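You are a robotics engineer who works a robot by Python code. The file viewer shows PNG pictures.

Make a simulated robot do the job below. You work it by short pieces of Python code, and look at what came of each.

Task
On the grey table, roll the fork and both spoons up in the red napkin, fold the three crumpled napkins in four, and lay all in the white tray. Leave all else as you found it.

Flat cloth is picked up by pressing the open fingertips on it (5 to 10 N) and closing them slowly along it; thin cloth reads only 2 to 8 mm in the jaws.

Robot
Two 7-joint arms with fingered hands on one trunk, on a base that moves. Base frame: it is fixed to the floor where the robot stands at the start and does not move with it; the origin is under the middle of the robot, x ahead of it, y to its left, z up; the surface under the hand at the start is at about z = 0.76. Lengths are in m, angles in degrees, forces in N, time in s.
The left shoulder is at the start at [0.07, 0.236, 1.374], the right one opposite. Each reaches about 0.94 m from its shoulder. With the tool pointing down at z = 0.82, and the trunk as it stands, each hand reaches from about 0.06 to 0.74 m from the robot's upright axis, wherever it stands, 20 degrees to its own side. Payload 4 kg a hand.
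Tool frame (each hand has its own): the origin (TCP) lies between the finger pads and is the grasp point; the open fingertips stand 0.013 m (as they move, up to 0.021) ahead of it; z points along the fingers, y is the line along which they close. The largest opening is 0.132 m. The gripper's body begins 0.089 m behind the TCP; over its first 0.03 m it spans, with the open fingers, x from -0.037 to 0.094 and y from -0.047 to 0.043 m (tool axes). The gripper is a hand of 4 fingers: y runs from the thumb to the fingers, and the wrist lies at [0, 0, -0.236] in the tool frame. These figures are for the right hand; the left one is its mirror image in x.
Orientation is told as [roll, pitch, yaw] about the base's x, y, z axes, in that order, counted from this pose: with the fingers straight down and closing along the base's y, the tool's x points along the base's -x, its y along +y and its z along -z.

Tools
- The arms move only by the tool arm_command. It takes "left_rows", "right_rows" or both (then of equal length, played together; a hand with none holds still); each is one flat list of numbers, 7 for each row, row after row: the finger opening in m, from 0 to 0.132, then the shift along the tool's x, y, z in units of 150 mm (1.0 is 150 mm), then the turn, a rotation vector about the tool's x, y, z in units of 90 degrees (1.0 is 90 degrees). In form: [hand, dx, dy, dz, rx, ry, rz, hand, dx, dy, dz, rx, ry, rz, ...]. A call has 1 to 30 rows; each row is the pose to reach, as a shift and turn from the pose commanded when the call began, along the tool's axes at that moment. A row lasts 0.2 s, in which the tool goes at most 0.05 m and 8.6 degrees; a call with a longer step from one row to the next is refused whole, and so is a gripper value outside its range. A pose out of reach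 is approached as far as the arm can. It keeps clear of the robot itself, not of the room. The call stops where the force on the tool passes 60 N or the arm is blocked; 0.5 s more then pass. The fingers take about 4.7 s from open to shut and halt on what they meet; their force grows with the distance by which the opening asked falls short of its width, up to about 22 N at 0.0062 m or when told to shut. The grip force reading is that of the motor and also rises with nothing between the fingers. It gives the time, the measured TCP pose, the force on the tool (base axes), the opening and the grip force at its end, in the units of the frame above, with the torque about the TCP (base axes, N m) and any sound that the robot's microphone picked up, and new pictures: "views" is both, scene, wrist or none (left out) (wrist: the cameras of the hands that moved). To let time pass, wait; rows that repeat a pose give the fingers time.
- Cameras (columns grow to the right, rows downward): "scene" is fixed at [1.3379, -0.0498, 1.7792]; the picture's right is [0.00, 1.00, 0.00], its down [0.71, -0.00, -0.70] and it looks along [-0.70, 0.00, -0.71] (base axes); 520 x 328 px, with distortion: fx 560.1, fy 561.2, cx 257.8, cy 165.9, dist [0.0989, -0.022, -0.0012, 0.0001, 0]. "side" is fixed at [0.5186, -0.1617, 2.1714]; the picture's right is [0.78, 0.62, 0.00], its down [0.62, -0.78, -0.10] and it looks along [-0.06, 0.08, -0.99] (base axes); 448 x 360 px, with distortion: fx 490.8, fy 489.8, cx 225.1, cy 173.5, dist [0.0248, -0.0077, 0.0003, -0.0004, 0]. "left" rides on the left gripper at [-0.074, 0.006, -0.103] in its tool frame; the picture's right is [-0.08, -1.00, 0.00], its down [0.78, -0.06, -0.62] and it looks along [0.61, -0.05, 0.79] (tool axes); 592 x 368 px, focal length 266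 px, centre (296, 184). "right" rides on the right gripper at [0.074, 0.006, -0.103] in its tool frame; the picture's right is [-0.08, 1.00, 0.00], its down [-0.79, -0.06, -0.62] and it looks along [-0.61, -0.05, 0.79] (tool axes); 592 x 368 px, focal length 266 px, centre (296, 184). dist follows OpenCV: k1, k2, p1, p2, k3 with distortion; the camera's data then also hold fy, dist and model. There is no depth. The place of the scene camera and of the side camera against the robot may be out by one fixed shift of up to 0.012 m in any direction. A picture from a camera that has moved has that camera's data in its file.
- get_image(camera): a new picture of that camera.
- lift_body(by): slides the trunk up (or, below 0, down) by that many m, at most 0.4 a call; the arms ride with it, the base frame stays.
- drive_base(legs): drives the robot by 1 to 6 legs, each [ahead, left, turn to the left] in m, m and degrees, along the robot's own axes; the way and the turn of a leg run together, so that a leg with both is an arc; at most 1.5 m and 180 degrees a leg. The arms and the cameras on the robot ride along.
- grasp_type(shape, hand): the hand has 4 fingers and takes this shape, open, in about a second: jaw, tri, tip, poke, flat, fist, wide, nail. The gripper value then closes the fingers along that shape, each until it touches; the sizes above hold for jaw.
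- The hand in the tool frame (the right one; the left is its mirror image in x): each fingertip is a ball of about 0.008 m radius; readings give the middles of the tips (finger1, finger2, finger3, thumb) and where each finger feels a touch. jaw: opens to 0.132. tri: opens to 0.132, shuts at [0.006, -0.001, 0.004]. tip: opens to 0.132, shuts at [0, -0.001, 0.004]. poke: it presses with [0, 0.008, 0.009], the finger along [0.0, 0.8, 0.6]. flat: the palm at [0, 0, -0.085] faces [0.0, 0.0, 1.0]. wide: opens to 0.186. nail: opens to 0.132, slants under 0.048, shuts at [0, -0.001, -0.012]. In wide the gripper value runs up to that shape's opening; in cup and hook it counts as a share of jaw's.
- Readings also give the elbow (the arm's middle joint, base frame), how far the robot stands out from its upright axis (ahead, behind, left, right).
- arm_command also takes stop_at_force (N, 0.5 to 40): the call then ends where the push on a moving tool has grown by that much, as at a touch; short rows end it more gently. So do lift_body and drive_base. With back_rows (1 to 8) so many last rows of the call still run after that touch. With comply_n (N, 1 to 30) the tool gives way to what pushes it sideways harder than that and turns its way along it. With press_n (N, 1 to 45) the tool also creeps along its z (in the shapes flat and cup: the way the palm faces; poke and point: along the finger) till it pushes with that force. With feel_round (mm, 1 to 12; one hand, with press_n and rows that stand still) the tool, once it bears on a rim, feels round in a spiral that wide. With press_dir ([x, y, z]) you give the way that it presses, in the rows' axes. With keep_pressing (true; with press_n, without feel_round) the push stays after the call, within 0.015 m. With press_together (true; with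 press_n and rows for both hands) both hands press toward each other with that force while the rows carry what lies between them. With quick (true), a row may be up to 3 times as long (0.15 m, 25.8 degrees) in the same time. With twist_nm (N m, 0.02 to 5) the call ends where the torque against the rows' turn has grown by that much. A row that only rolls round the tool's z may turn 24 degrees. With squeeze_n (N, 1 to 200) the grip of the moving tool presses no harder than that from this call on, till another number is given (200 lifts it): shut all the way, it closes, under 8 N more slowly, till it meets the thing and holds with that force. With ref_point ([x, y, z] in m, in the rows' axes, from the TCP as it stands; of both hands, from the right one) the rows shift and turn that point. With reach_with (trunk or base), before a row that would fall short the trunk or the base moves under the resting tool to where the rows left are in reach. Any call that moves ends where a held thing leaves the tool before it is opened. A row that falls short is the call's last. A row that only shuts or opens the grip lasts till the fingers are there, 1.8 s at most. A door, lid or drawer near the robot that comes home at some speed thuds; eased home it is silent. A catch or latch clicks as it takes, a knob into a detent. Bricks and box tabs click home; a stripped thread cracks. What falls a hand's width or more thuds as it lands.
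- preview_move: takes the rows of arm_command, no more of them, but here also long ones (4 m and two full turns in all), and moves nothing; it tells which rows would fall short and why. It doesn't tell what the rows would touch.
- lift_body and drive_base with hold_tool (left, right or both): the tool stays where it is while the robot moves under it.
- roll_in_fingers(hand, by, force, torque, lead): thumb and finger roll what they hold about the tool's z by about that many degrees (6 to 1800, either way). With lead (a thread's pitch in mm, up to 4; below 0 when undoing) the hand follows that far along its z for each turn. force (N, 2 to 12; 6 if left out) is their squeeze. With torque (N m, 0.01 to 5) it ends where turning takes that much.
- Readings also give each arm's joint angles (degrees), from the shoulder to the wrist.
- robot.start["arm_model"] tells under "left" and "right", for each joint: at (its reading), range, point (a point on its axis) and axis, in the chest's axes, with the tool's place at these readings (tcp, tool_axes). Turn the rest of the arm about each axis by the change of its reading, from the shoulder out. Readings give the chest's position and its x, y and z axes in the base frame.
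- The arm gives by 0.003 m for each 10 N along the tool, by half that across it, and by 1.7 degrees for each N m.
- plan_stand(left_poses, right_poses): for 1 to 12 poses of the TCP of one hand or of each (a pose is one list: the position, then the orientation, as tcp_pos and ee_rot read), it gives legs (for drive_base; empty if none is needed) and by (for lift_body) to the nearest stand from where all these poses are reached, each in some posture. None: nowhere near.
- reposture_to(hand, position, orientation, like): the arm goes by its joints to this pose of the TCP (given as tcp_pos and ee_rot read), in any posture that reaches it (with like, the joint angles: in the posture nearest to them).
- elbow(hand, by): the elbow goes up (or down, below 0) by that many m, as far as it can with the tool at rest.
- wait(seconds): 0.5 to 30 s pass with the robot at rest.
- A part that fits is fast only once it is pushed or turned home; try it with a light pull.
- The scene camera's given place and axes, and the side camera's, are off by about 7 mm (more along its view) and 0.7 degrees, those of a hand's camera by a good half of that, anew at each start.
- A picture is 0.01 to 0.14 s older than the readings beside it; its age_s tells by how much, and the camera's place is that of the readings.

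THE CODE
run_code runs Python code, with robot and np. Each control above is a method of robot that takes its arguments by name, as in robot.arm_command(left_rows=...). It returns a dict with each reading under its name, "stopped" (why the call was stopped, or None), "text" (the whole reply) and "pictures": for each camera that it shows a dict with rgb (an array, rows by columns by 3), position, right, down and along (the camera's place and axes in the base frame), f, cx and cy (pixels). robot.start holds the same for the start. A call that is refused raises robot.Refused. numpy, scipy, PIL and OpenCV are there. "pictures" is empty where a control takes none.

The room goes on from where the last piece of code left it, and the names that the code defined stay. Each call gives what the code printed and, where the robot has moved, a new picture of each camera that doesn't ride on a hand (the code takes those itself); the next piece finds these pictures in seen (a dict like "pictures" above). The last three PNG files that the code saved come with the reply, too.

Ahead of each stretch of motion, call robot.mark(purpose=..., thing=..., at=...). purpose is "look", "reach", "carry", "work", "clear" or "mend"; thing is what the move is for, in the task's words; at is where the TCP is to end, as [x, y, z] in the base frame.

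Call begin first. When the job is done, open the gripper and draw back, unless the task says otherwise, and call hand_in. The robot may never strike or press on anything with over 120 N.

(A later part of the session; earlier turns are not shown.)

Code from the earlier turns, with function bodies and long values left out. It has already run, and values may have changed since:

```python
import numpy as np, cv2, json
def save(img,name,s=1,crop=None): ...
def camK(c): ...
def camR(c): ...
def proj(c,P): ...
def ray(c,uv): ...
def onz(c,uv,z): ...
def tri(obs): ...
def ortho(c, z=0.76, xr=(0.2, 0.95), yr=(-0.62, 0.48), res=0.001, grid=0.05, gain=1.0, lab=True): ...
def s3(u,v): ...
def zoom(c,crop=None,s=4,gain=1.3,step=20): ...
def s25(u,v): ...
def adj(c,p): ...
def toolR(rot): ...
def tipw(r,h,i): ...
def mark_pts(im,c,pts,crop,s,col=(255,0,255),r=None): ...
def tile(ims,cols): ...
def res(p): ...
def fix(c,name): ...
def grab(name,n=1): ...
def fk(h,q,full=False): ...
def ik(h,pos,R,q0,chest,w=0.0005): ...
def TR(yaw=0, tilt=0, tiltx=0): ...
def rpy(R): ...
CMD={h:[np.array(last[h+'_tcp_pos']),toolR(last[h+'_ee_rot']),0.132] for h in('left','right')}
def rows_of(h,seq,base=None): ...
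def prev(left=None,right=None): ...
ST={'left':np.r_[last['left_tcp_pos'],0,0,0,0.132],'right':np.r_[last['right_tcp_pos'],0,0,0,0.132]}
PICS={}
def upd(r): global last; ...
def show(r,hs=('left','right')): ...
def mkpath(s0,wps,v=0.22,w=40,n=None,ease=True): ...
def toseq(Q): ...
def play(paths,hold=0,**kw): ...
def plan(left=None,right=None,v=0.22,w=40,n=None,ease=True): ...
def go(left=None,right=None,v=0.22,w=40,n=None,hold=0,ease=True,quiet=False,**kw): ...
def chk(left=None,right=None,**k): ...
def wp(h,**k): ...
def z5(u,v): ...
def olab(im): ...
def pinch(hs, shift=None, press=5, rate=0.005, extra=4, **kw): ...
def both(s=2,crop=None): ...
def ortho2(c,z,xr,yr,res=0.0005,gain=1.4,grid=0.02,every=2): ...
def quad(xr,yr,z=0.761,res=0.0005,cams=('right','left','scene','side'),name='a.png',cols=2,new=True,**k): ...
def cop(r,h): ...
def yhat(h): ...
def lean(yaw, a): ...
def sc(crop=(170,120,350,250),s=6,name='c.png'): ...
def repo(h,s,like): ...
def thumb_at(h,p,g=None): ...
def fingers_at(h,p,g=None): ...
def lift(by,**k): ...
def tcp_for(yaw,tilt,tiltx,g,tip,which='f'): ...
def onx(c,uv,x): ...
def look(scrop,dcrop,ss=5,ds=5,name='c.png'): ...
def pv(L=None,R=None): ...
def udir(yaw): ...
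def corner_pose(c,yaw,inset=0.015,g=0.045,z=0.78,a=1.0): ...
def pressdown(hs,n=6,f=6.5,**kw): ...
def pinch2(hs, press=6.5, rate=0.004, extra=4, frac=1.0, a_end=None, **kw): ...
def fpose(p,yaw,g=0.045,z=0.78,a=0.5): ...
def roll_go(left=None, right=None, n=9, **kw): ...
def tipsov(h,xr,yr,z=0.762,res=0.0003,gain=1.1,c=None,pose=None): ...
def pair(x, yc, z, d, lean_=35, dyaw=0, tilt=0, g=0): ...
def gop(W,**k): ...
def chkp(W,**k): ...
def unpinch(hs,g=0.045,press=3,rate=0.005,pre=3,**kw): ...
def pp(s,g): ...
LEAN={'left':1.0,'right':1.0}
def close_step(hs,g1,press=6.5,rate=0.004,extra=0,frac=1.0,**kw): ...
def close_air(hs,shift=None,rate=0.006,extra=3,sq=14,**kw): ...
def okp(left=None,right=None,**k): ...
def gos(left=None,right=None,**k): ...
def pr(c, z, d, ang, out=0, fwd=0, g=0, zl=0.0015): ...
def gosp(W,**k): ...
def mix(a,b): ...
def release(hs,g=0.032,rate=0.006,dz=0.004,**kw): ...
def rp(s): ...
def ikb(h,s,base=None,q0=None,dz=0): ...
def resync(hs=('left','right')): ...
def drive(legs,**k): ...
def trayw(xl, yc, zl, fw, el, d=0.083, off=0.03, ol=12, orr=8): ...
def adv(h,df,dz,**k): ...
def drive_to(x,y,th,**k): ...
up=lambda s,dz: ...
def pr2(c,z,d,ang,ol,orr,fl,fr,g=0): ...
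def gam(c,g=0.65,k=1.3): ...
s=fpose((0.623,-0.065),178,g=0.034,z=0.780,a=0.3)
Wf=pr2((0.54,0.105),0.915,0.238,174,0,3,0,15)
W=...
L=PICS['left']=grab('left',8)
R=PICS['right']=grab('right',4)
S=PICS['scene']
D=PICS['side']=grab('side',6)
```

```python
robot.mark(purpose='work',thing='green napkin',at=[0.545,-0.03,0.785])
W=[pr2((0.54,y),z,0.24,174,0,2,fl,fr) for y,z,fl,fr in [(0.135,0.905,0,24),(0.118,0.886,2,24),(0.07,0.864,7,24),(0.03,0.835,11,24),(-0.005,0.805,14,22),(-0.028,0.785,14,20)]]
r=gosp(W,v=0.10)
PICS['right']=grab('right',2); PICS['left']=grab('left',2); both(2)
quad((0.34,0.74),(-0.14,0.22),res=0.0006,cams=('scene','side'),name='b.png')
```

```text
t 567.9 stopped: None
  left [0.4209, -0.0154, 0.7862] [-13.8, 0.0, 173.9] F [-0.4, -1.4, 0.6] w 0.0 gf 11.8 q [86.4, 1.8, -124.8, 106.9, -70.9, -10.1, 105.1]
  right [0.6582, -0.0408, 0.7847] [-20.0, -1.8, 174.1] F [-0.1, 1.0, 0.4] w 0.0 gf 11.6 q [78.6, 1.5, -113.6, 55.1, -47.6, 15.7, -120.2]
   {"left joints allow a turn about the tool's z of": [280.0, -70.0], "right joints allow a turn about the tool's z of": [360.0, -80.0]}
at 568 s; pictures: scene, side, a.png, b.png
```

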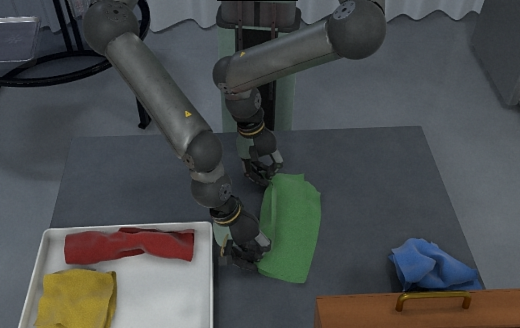

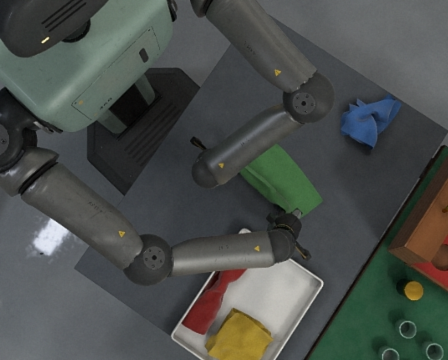

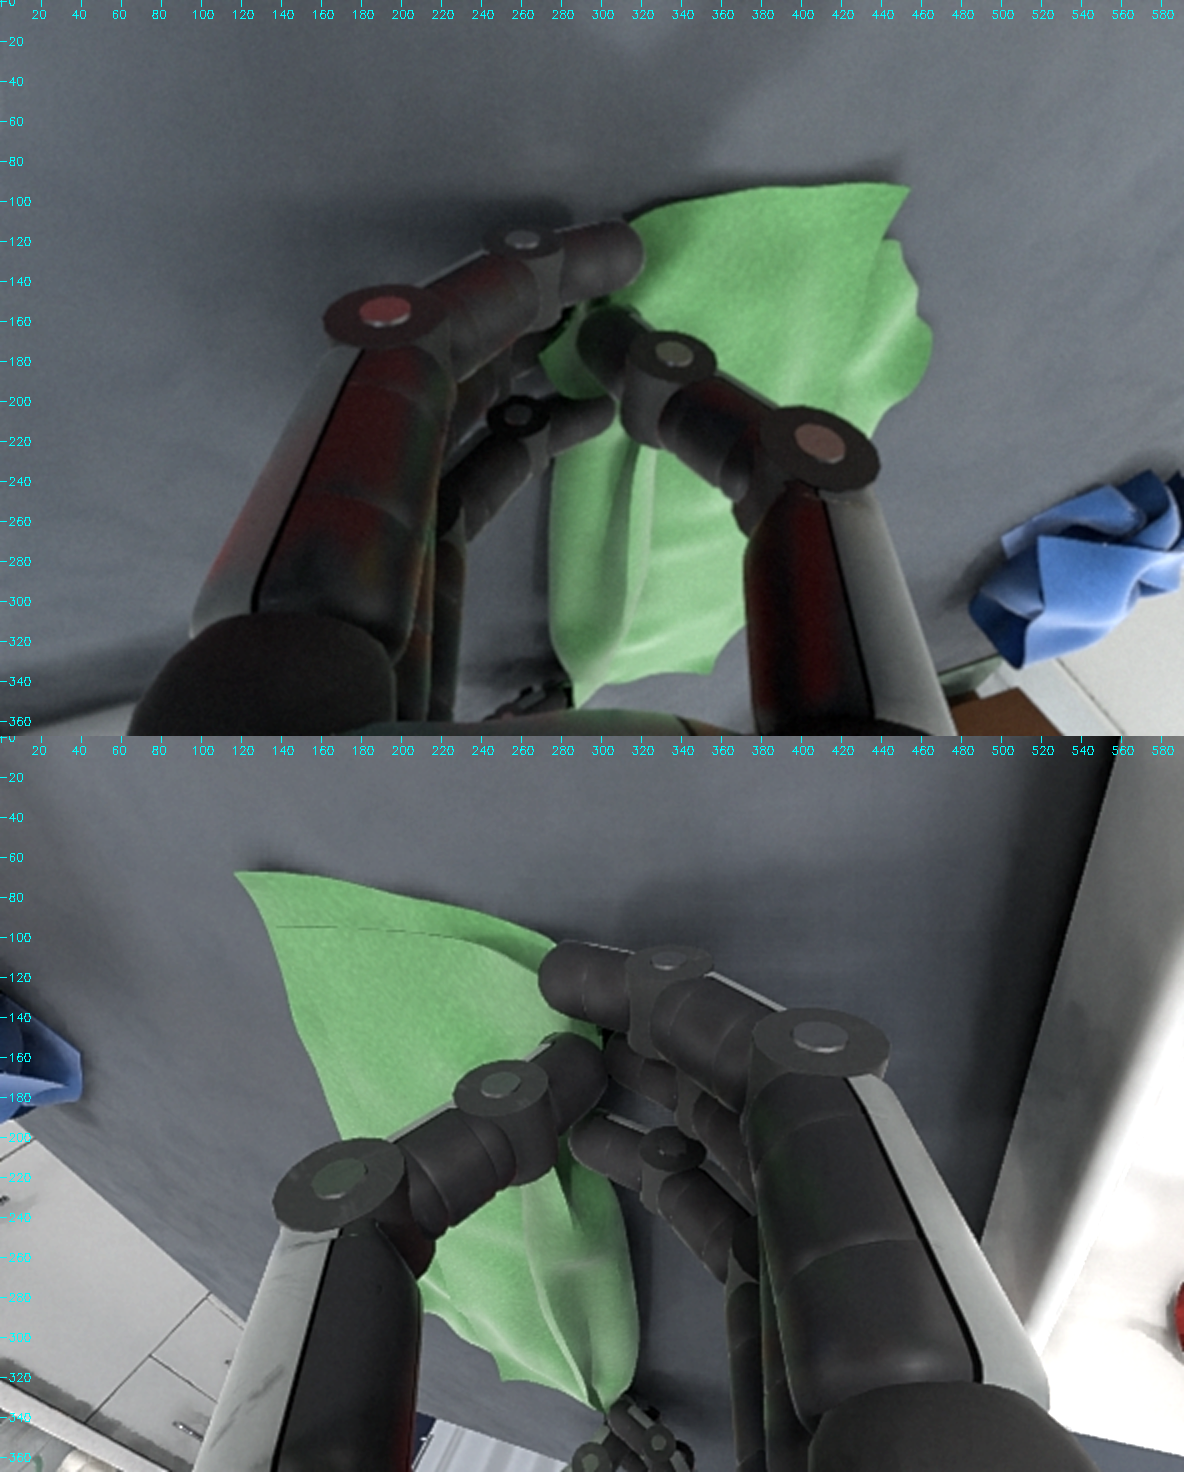

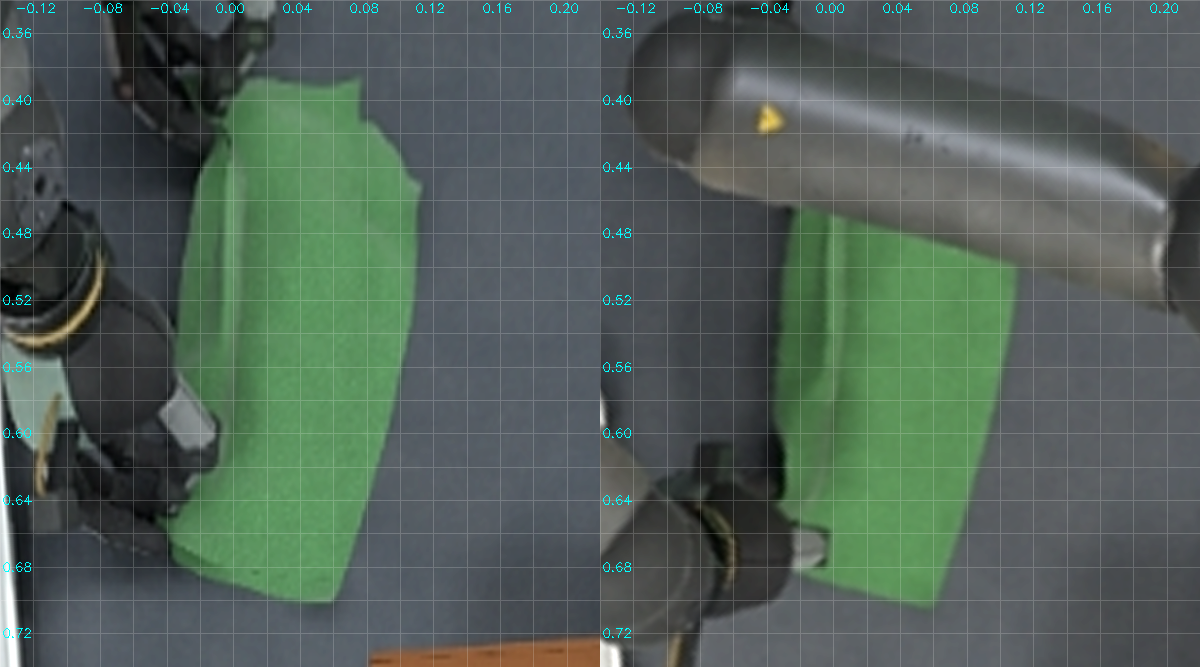

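```python
robot.mark(purpose='clear',thing='green napkin',at=[0.54,-0.06,0.83])
u=udir(174); c=np.array([0.54,-0.028])
W=[pr2(c+u*0.011,0.784,0.24,174,0,1,8,10,g=0.024),pr2(c+u*0.014,0.7815,0.24,174,0,0,2,2,g=0.028)]
r=gosp(W,n=9)
W=[pr2(c+u*0.04,0.782,0.24,174,0,0,1,1,g=0.028),pr2(c+u*0.044,0.82,0.24,174,0,0,0,2,g=0.04),pr2((0.545,-0.005),0.86,0.21,130,4,6,0,0,g=0.05),pr2((0.545,0.035),0.85,0.19,86,8,6,0,0,g=0.052)]
r=gosp(W,v=0.16)
quad((0.37,0.73),(-0.12,0.18),res=0.0005,name='a.png')
```

```text
t 570.8 stopped: None
  left [0.4187, -0.0291, 0.783] [-2.2, 0.0, 173.9] F [-0.9, -1.4, 0.7] w 0.0277 gf 0.0 q [85.8, 11.1, -123.7, 112.3, -61.3, -16.3, 98.5]
  right [0.6574, -0.0544, 0.7815] [-2.1, -0.1, 174.1] F [0.1, 1.0, 0.1] w 0.0275 gf 0.0 q [80.7, -12.8, -122.8, 42.6, -59.6, 16.2, -117.6]
   {"left joints allow a turn about the tool's z of": [280.0, -80.0], "right joints allow a turn about the tool's z of": [360.0, -70.0]}
t 575.1 stopped: None
  left [0.5519, 0.1288, 0.8518] [0.2, 7.9, 86.2] F [-0.3, -1.5, 0.7] w 0.0509 gf 0.2 q [97.0, 47.3, -123.7, 110.0, -54.5, -1.2, -28.1]
  right [0.5384, -0.0598, 0.851] [-0.2, -6.1, 86.0] F [-0.2, 0.6, -0.2] w 0.051 gf 0.1 q [80.6, 9.9, -100.0, 89.9, -72.2, -8.2, -13.1]
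   {"left joints allow a turn about the tool's z of": [150.0, -200.0], "right joints allow a turn about the tool's z of": [190.0, -180.0]}
at 575 s; pictures: scene, side, a.png
```

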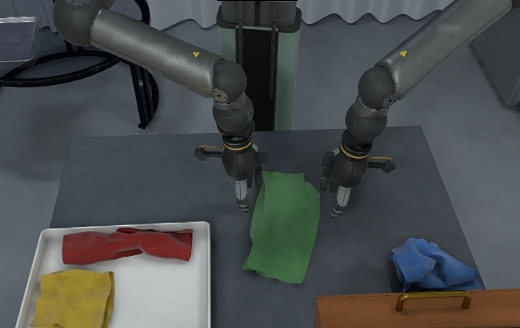

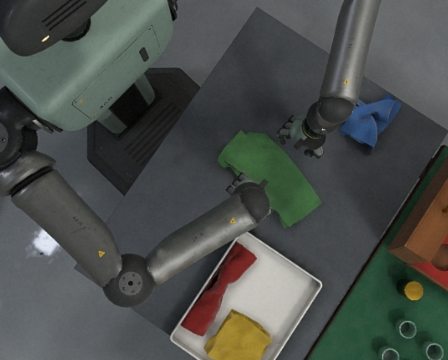

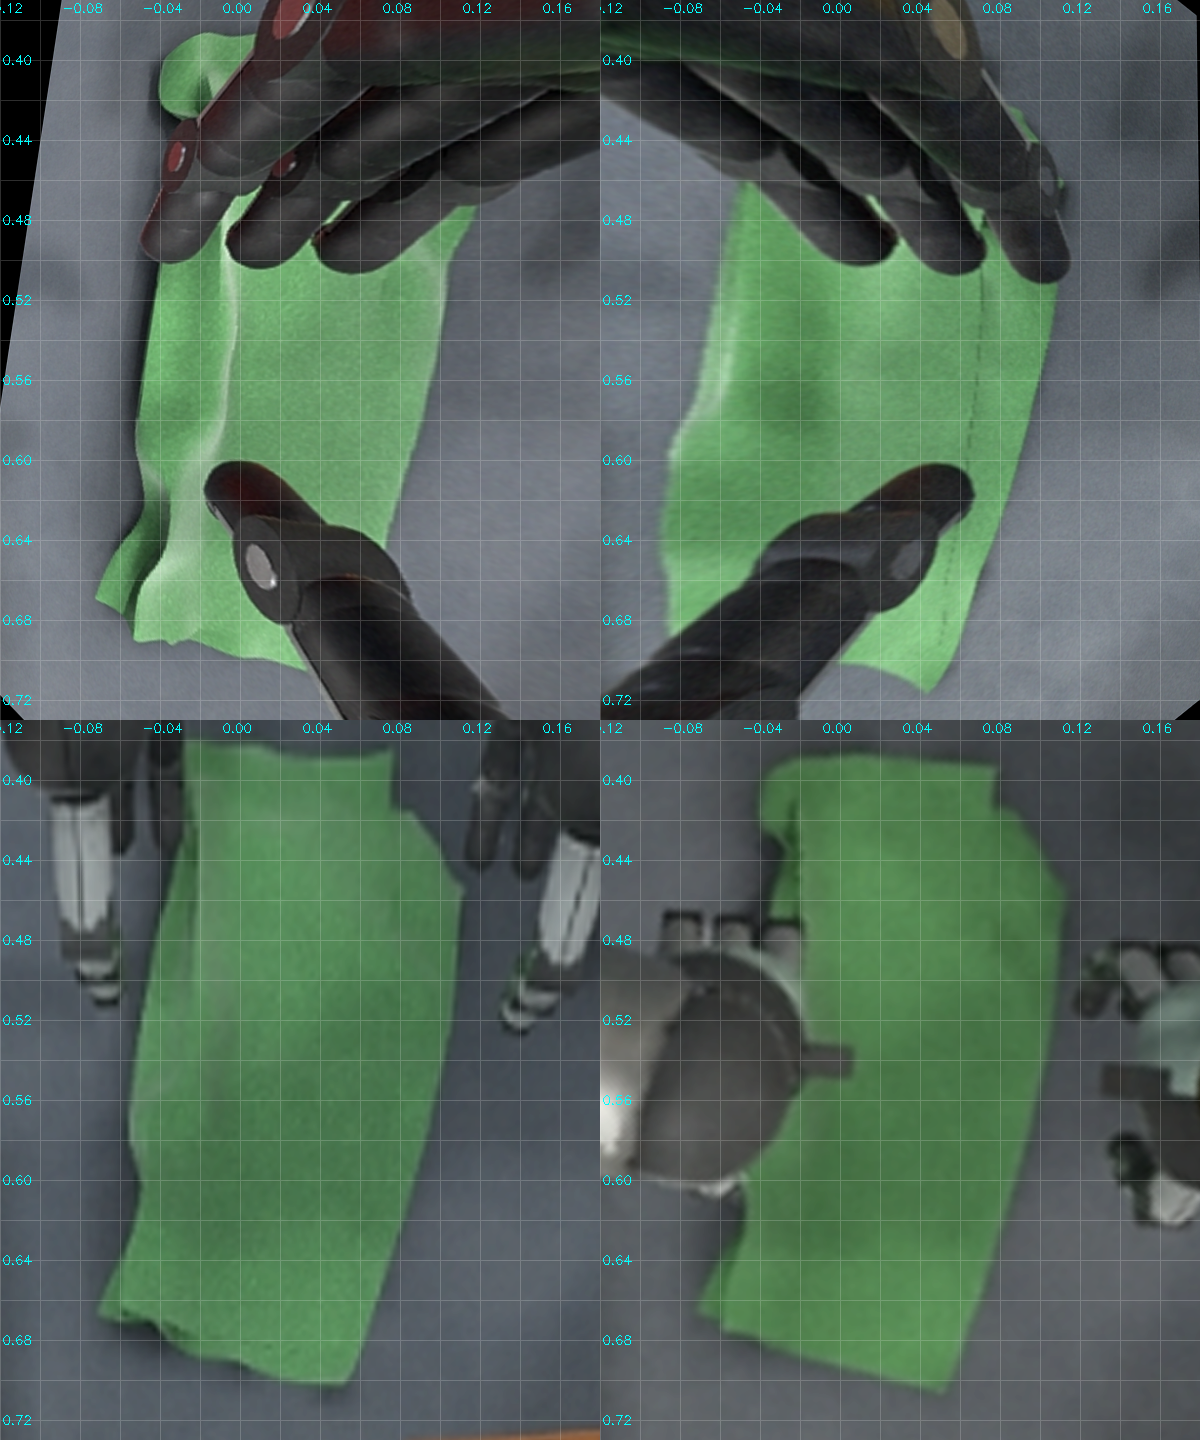

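```python
s=fpose((0.499,-0.015),82,g=0.052,z=0.782,a=0.8)
robot.mark(purpose='reach',thing='green napkin',at=[float(v) for v in s[:3]])
l1=wp('left',y=0.135,tiltx=-14,yaw=-278)
r=gos([l1,l1],[up(s,0.025),s],v=0.14)
robot.mark(purpose='work',thing='green napkin',at=[0.56,-0.024,0.775])
r=pressdown(['right'],5,8)
LEAN['right']=0.8
r=close_step(['right'],0.0,press=8,extra=4)
PICS['right']=grab('right',2); PICS['left']=grab('left',2); both(2)
```

```text
t 576.8 stopped: None
  left [0.5518, 0.1356, 0.8518] [-1.7, 14.0, 81.5] F [-0.4, -1.2, 0.7] w 0.0509 gf 0.1 q [96.5, 53.3, -124.0, 110.5, -49.4, 1.1, -38.3]
  right [0.5324, -0.0188, 0.7812] [1.1, 0.0, 82.1] F [-0.1, 0.8, -0.5] w 0.0512 gf 0.0 q [77.0, -4.5, -108.8, 72.7, -69.3, -6.4, -10.0]
   {"left joints allow a turn about the tool's z of": [140.0, -210.0], "right joints allow a turn about the tool's z of": [190.0, -190.0]}
t 578.2 stopped: None
  right [0.5324, -0.0199, 0.7738] [0.5, 0.3, 82.0] F [-1.0, -0.3, 9.4] w 0.0517 gf 0.1 q [76.3, -5.0, -109.5, 71.7, -68.7, -7.1, -10.3]
   {'left_mean force': [-0.45, -1.45, 0.65], 'right_mean force': [-0.66, 0.21, 5.03], "right joints allow a turn about the tool's z of": [190.0, -190.0]}
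right z 0.7724 w 0.0066 gf 12.2 F [-1.9  1.2  7.9] Fy_tool 2.0 cop [0.021 0.002] touch [] tipz [0.0028, 0.0036, 0.0026, 0.0007]
None []
at 582 s; pictures: scene, side, a.png
```

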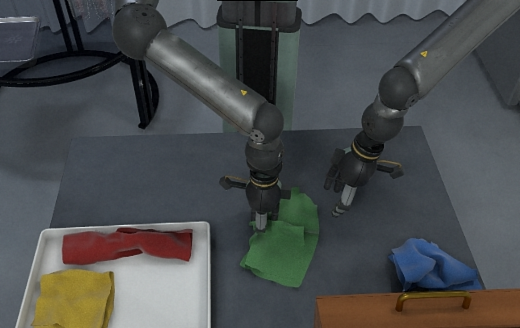

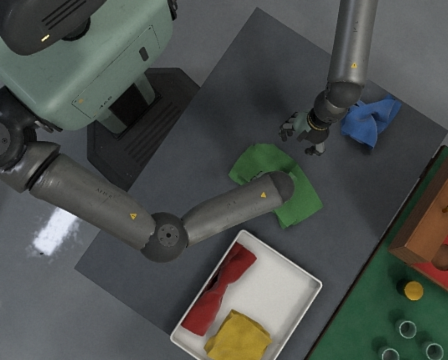

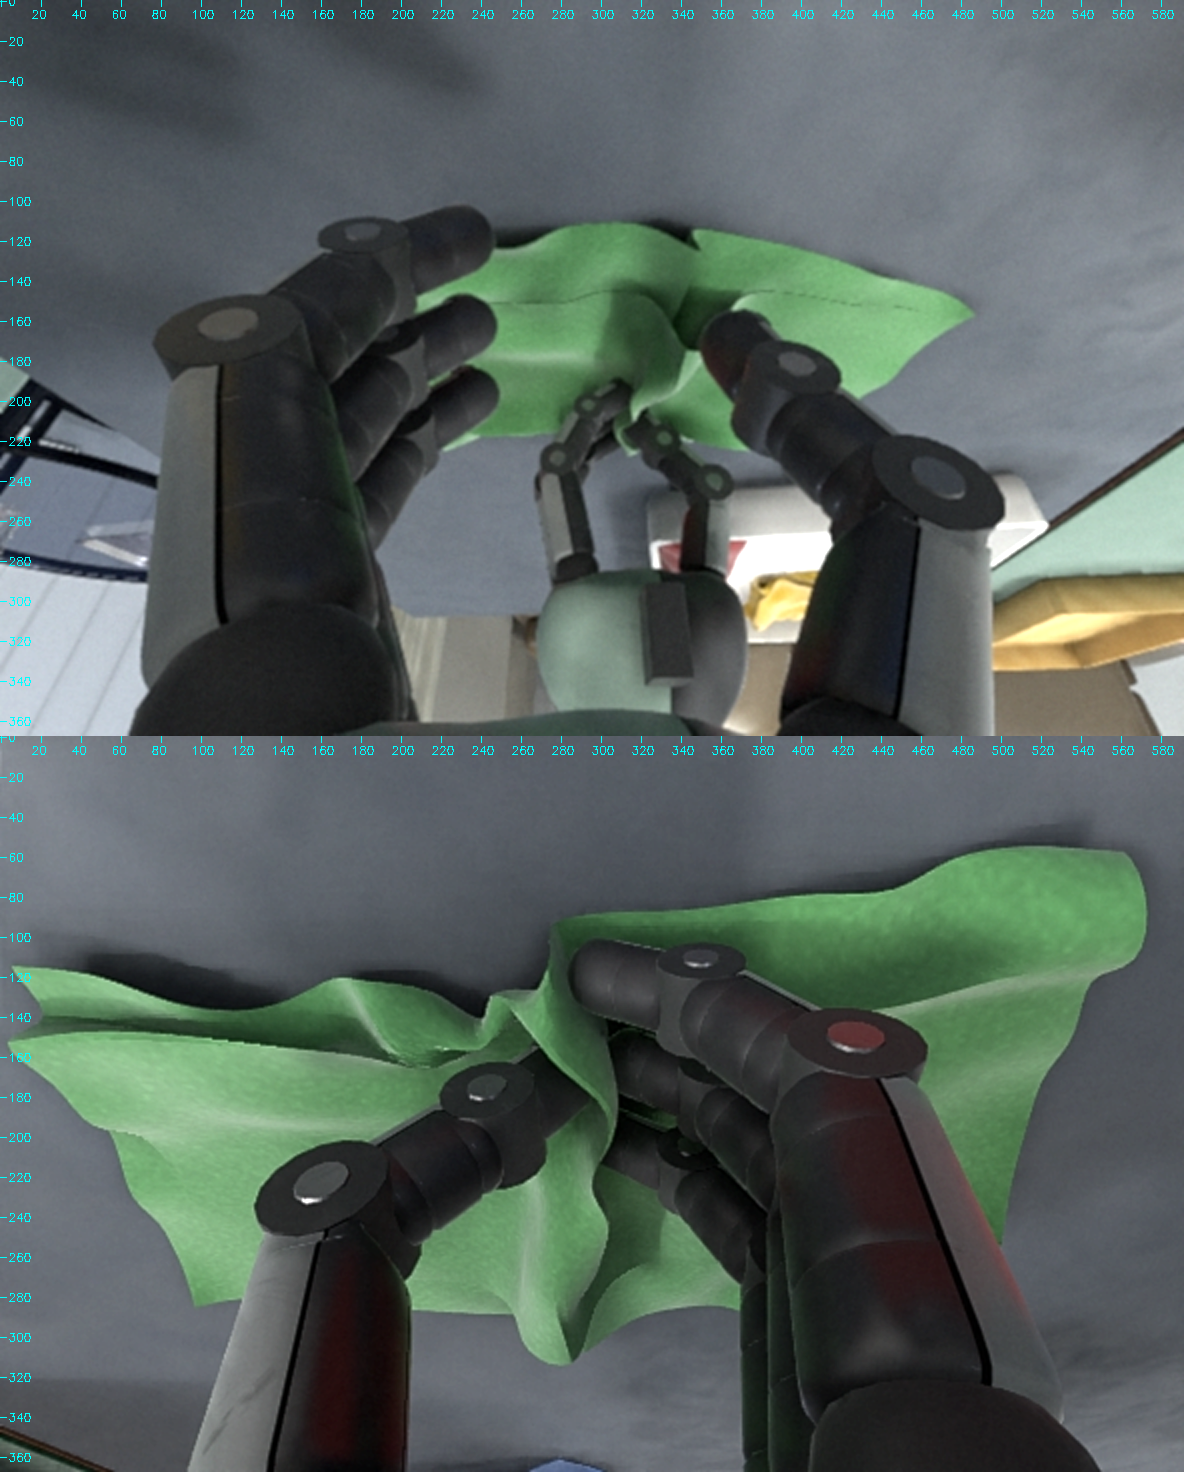

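```python
print(CMD['right'][0])
c=CMD['right'][0][:2].copy()
r1=pr(c,0.803,0.0,82,18,0)[1]
l1=pr((0.572,0.075),0.83,0.0,84,10,0,g=0.056)[0]
robot.mark(purpose='reach',thing='green napkin',at=[float(v) for v in l1[:3]])
r=gos([wp('left',x=0.56,y=0.12),l1],[wp('right',dz=0.018,tiltx=6),r1],v=0.1)
quad((0.42,0.72),(-0.08,0.16),z=0.765,res=0.0004,name='a.png',cams=('left','right'))
save(zoom(PICS['left'],(120,30,520,300),4,1.2),'b.png')
```

```text
[ 0.5571 -0.0222  0.7724]
t 584.3 stopped: None
  left [0.5725, 0.0745, 0.8312] [0.1, 10.0, 83.8] F [-0.6, -1.5, 0.7] w 0.0552 gf 0.0 q [93.1, 38.9, -122.3, 102.7, -51.0, 0.6, -28.4]
  right [0.5579, -0.0235, 0.7997] [0.0, -18.0, 81.8] F [0.3, 1.1, -0.2] w 0.0029 gf 12.1 q [75.2, 11.6, -103.9, 84.6, -54.2, -7.8, -18.4]
   {"left joints allow a turn about the tool's z of": [150.0, -210.0], "right joints allow a turn about the tool's z of": [210.0, -180.0]}
at 584 s; pictures: scene, side, a.png, b.png
```

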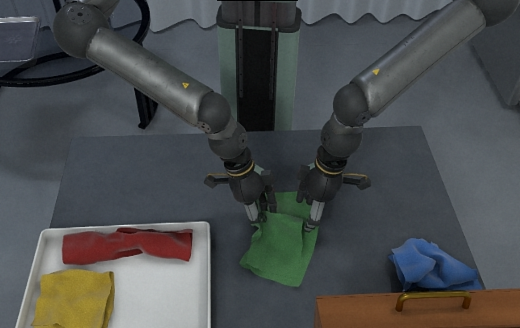

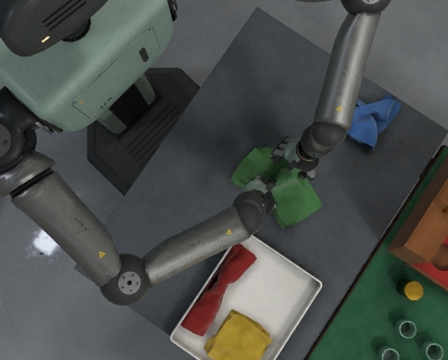

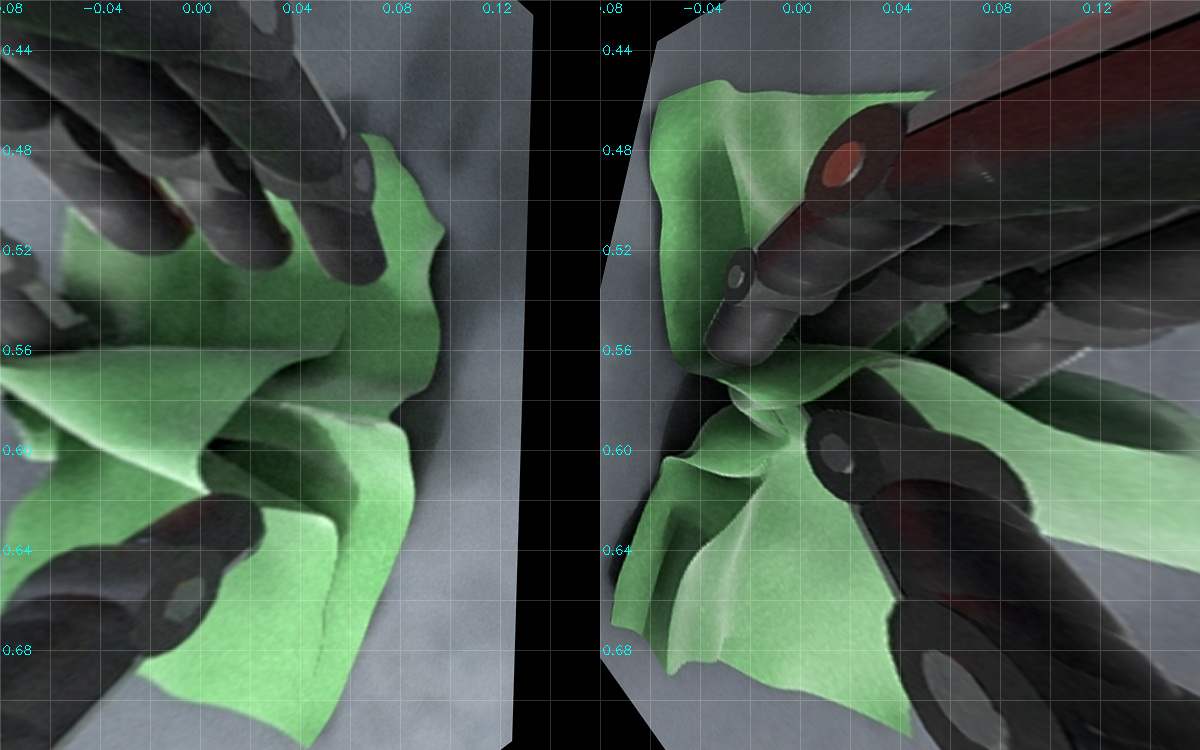

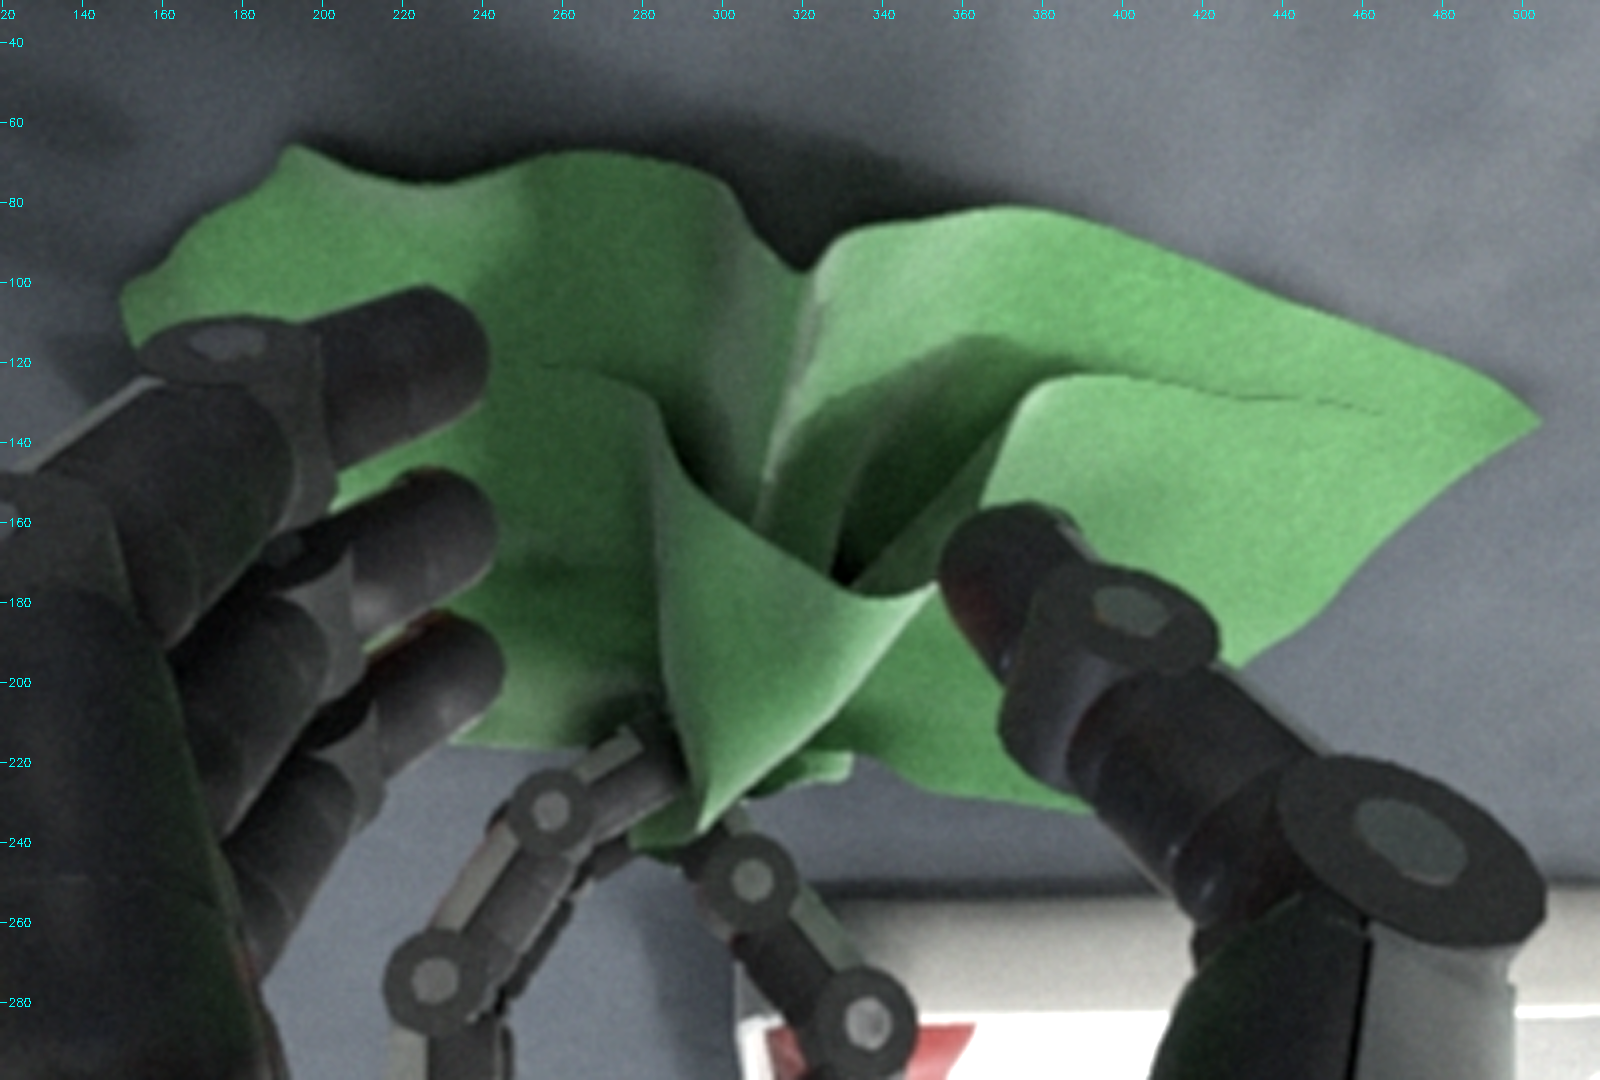

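```python
r1=pr(c,0.803,0.0,82,28,0)[1]
l1=pr((0.583,0.042),0.781,0.0,79,6,0,g=0.068)[0]
l0=pr((0.582,0.052),0.815,0.0,80,8,0,g=0.068)[0]
r=gos([l0,l1],[r1,r1],v=0.08,stop_at_force=6)
PICS['left']=grab('left',3); save(zoom(PICS['left'],(100,10,540,300),4,1.3),'b.png'); sc((220,130,370,290),5)
```

```text
t 587.5 stopped: None
  left [0.5832, 0.0418, 0.7823] [0.1, 5.8, 79.0] F [-0.5, -1.2, 1.0] w 0.0669 gf 0.0 q [87.6, 27.9, -123.2, 92.5, -50.8, -0.7, -31.0]
  right [0.5571, -0.0231, 0.803] [-0.3, -27.7, 82.0] F [0.3, 1.1, 0.0] w 0.0014 gf 12.5 q [71.9, 19.1, -102.3, 89.3, -44.8, -7.0, -24.3]
   {"left joints allow a turn about the tool's z of": [150.0, -220.0], "right joints allow a turn about the tool's z of": [230.0, -170.0]}
at 588 s; pictures: scene, side, b.png, c.png
```

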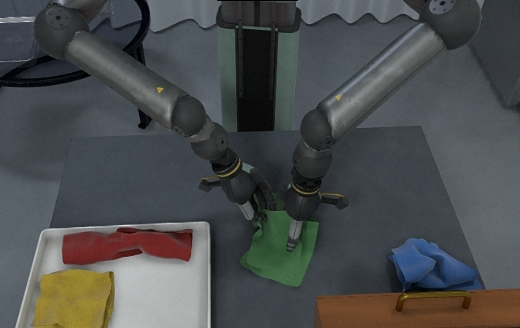

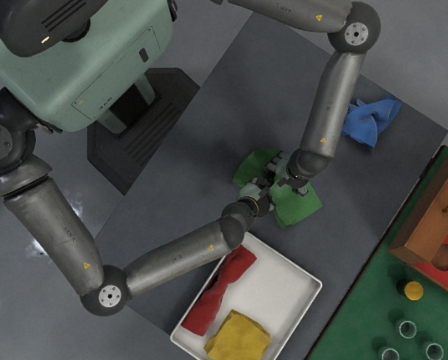

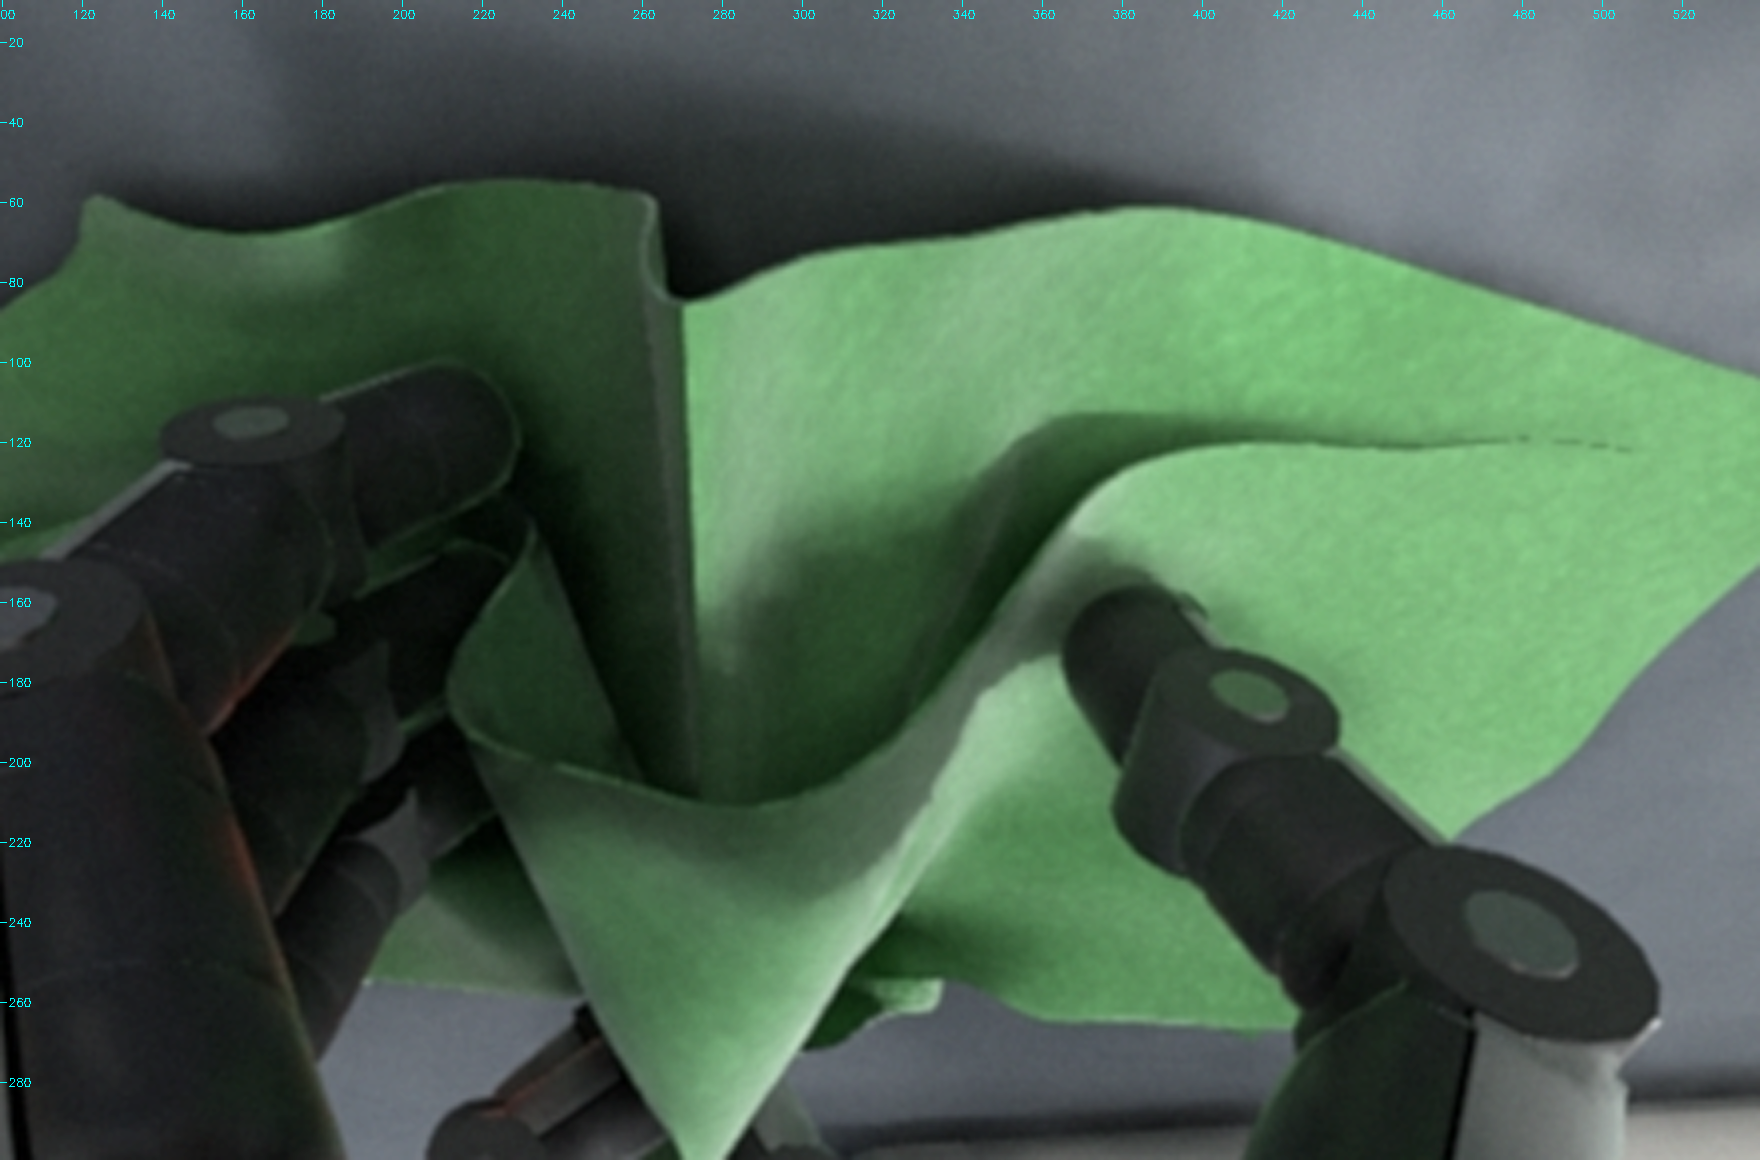

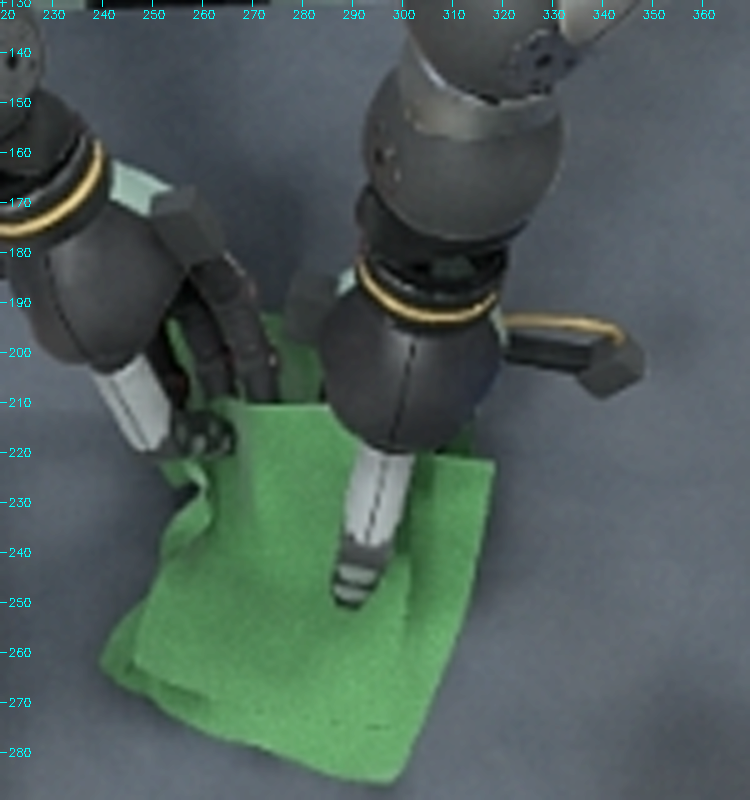

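```python
robot.mark(purpose='work',thing='green napkin',at=[0.574,0.044,0.778])
n=15; pre=3; Q=np.tile(ST['left'],(pre+n+4,1)); Q[:,:3]=CMD['left'][0]; u=np.clip((np.arange(1,pre+n+5)-pre)/n,0,1)
Q[:,6]=0.068*(1-u); Q[:,:2]+=u[:,None]*udir(79)*0.008
e=np.array(pr((0,0),0,0,79,4,-0.5)[0][3:6]); v=np.clip(np.arange(1,pre+n+5)/pre,0,1); Q[:,3:6]+=v[:,None]*(e-ST['left'][3:6])
r=play({'left':Q},press_n=5,squeeze_n=14); show(r)
PICS['left']=grab('left',3); save(zoom(PICS['left'],(100,10,540,300),4,1.3),'b.png'); sc((220,130,370,290),5)
```

```text
t 591.3 stopped: stopped in row 8 (left hand): the held thing left the tool; the commanded pose is now the measured one
  left [0.5818, 0.0418, 0.7763] [0.9, 3.9, 79.1] F [-0.1, -1.5, 4.2] w 0.0442 gf 0.2 q [87.0, 26.0, -123.4, 91.0, -52.4, -0.7, -30.2]
  right [0.5572, -0.0229, 0.8022] [-0.3, -27.7, 81.9] F [0.3, 1.0, 0.1] w 0.0014 gf 12.2 q [71.8, 19.0, -102.3, 89.2, -44.8, -7.0, -24.3]
   {"left joints allow a turn about the tool's z of": [150.0, -220.0], 'stopped in row 8 (left hand)': 'the held thing left the tool; the commanded pose is now the measured one'}
at 591 s; pictures: scene, side, b.png, c.png
```

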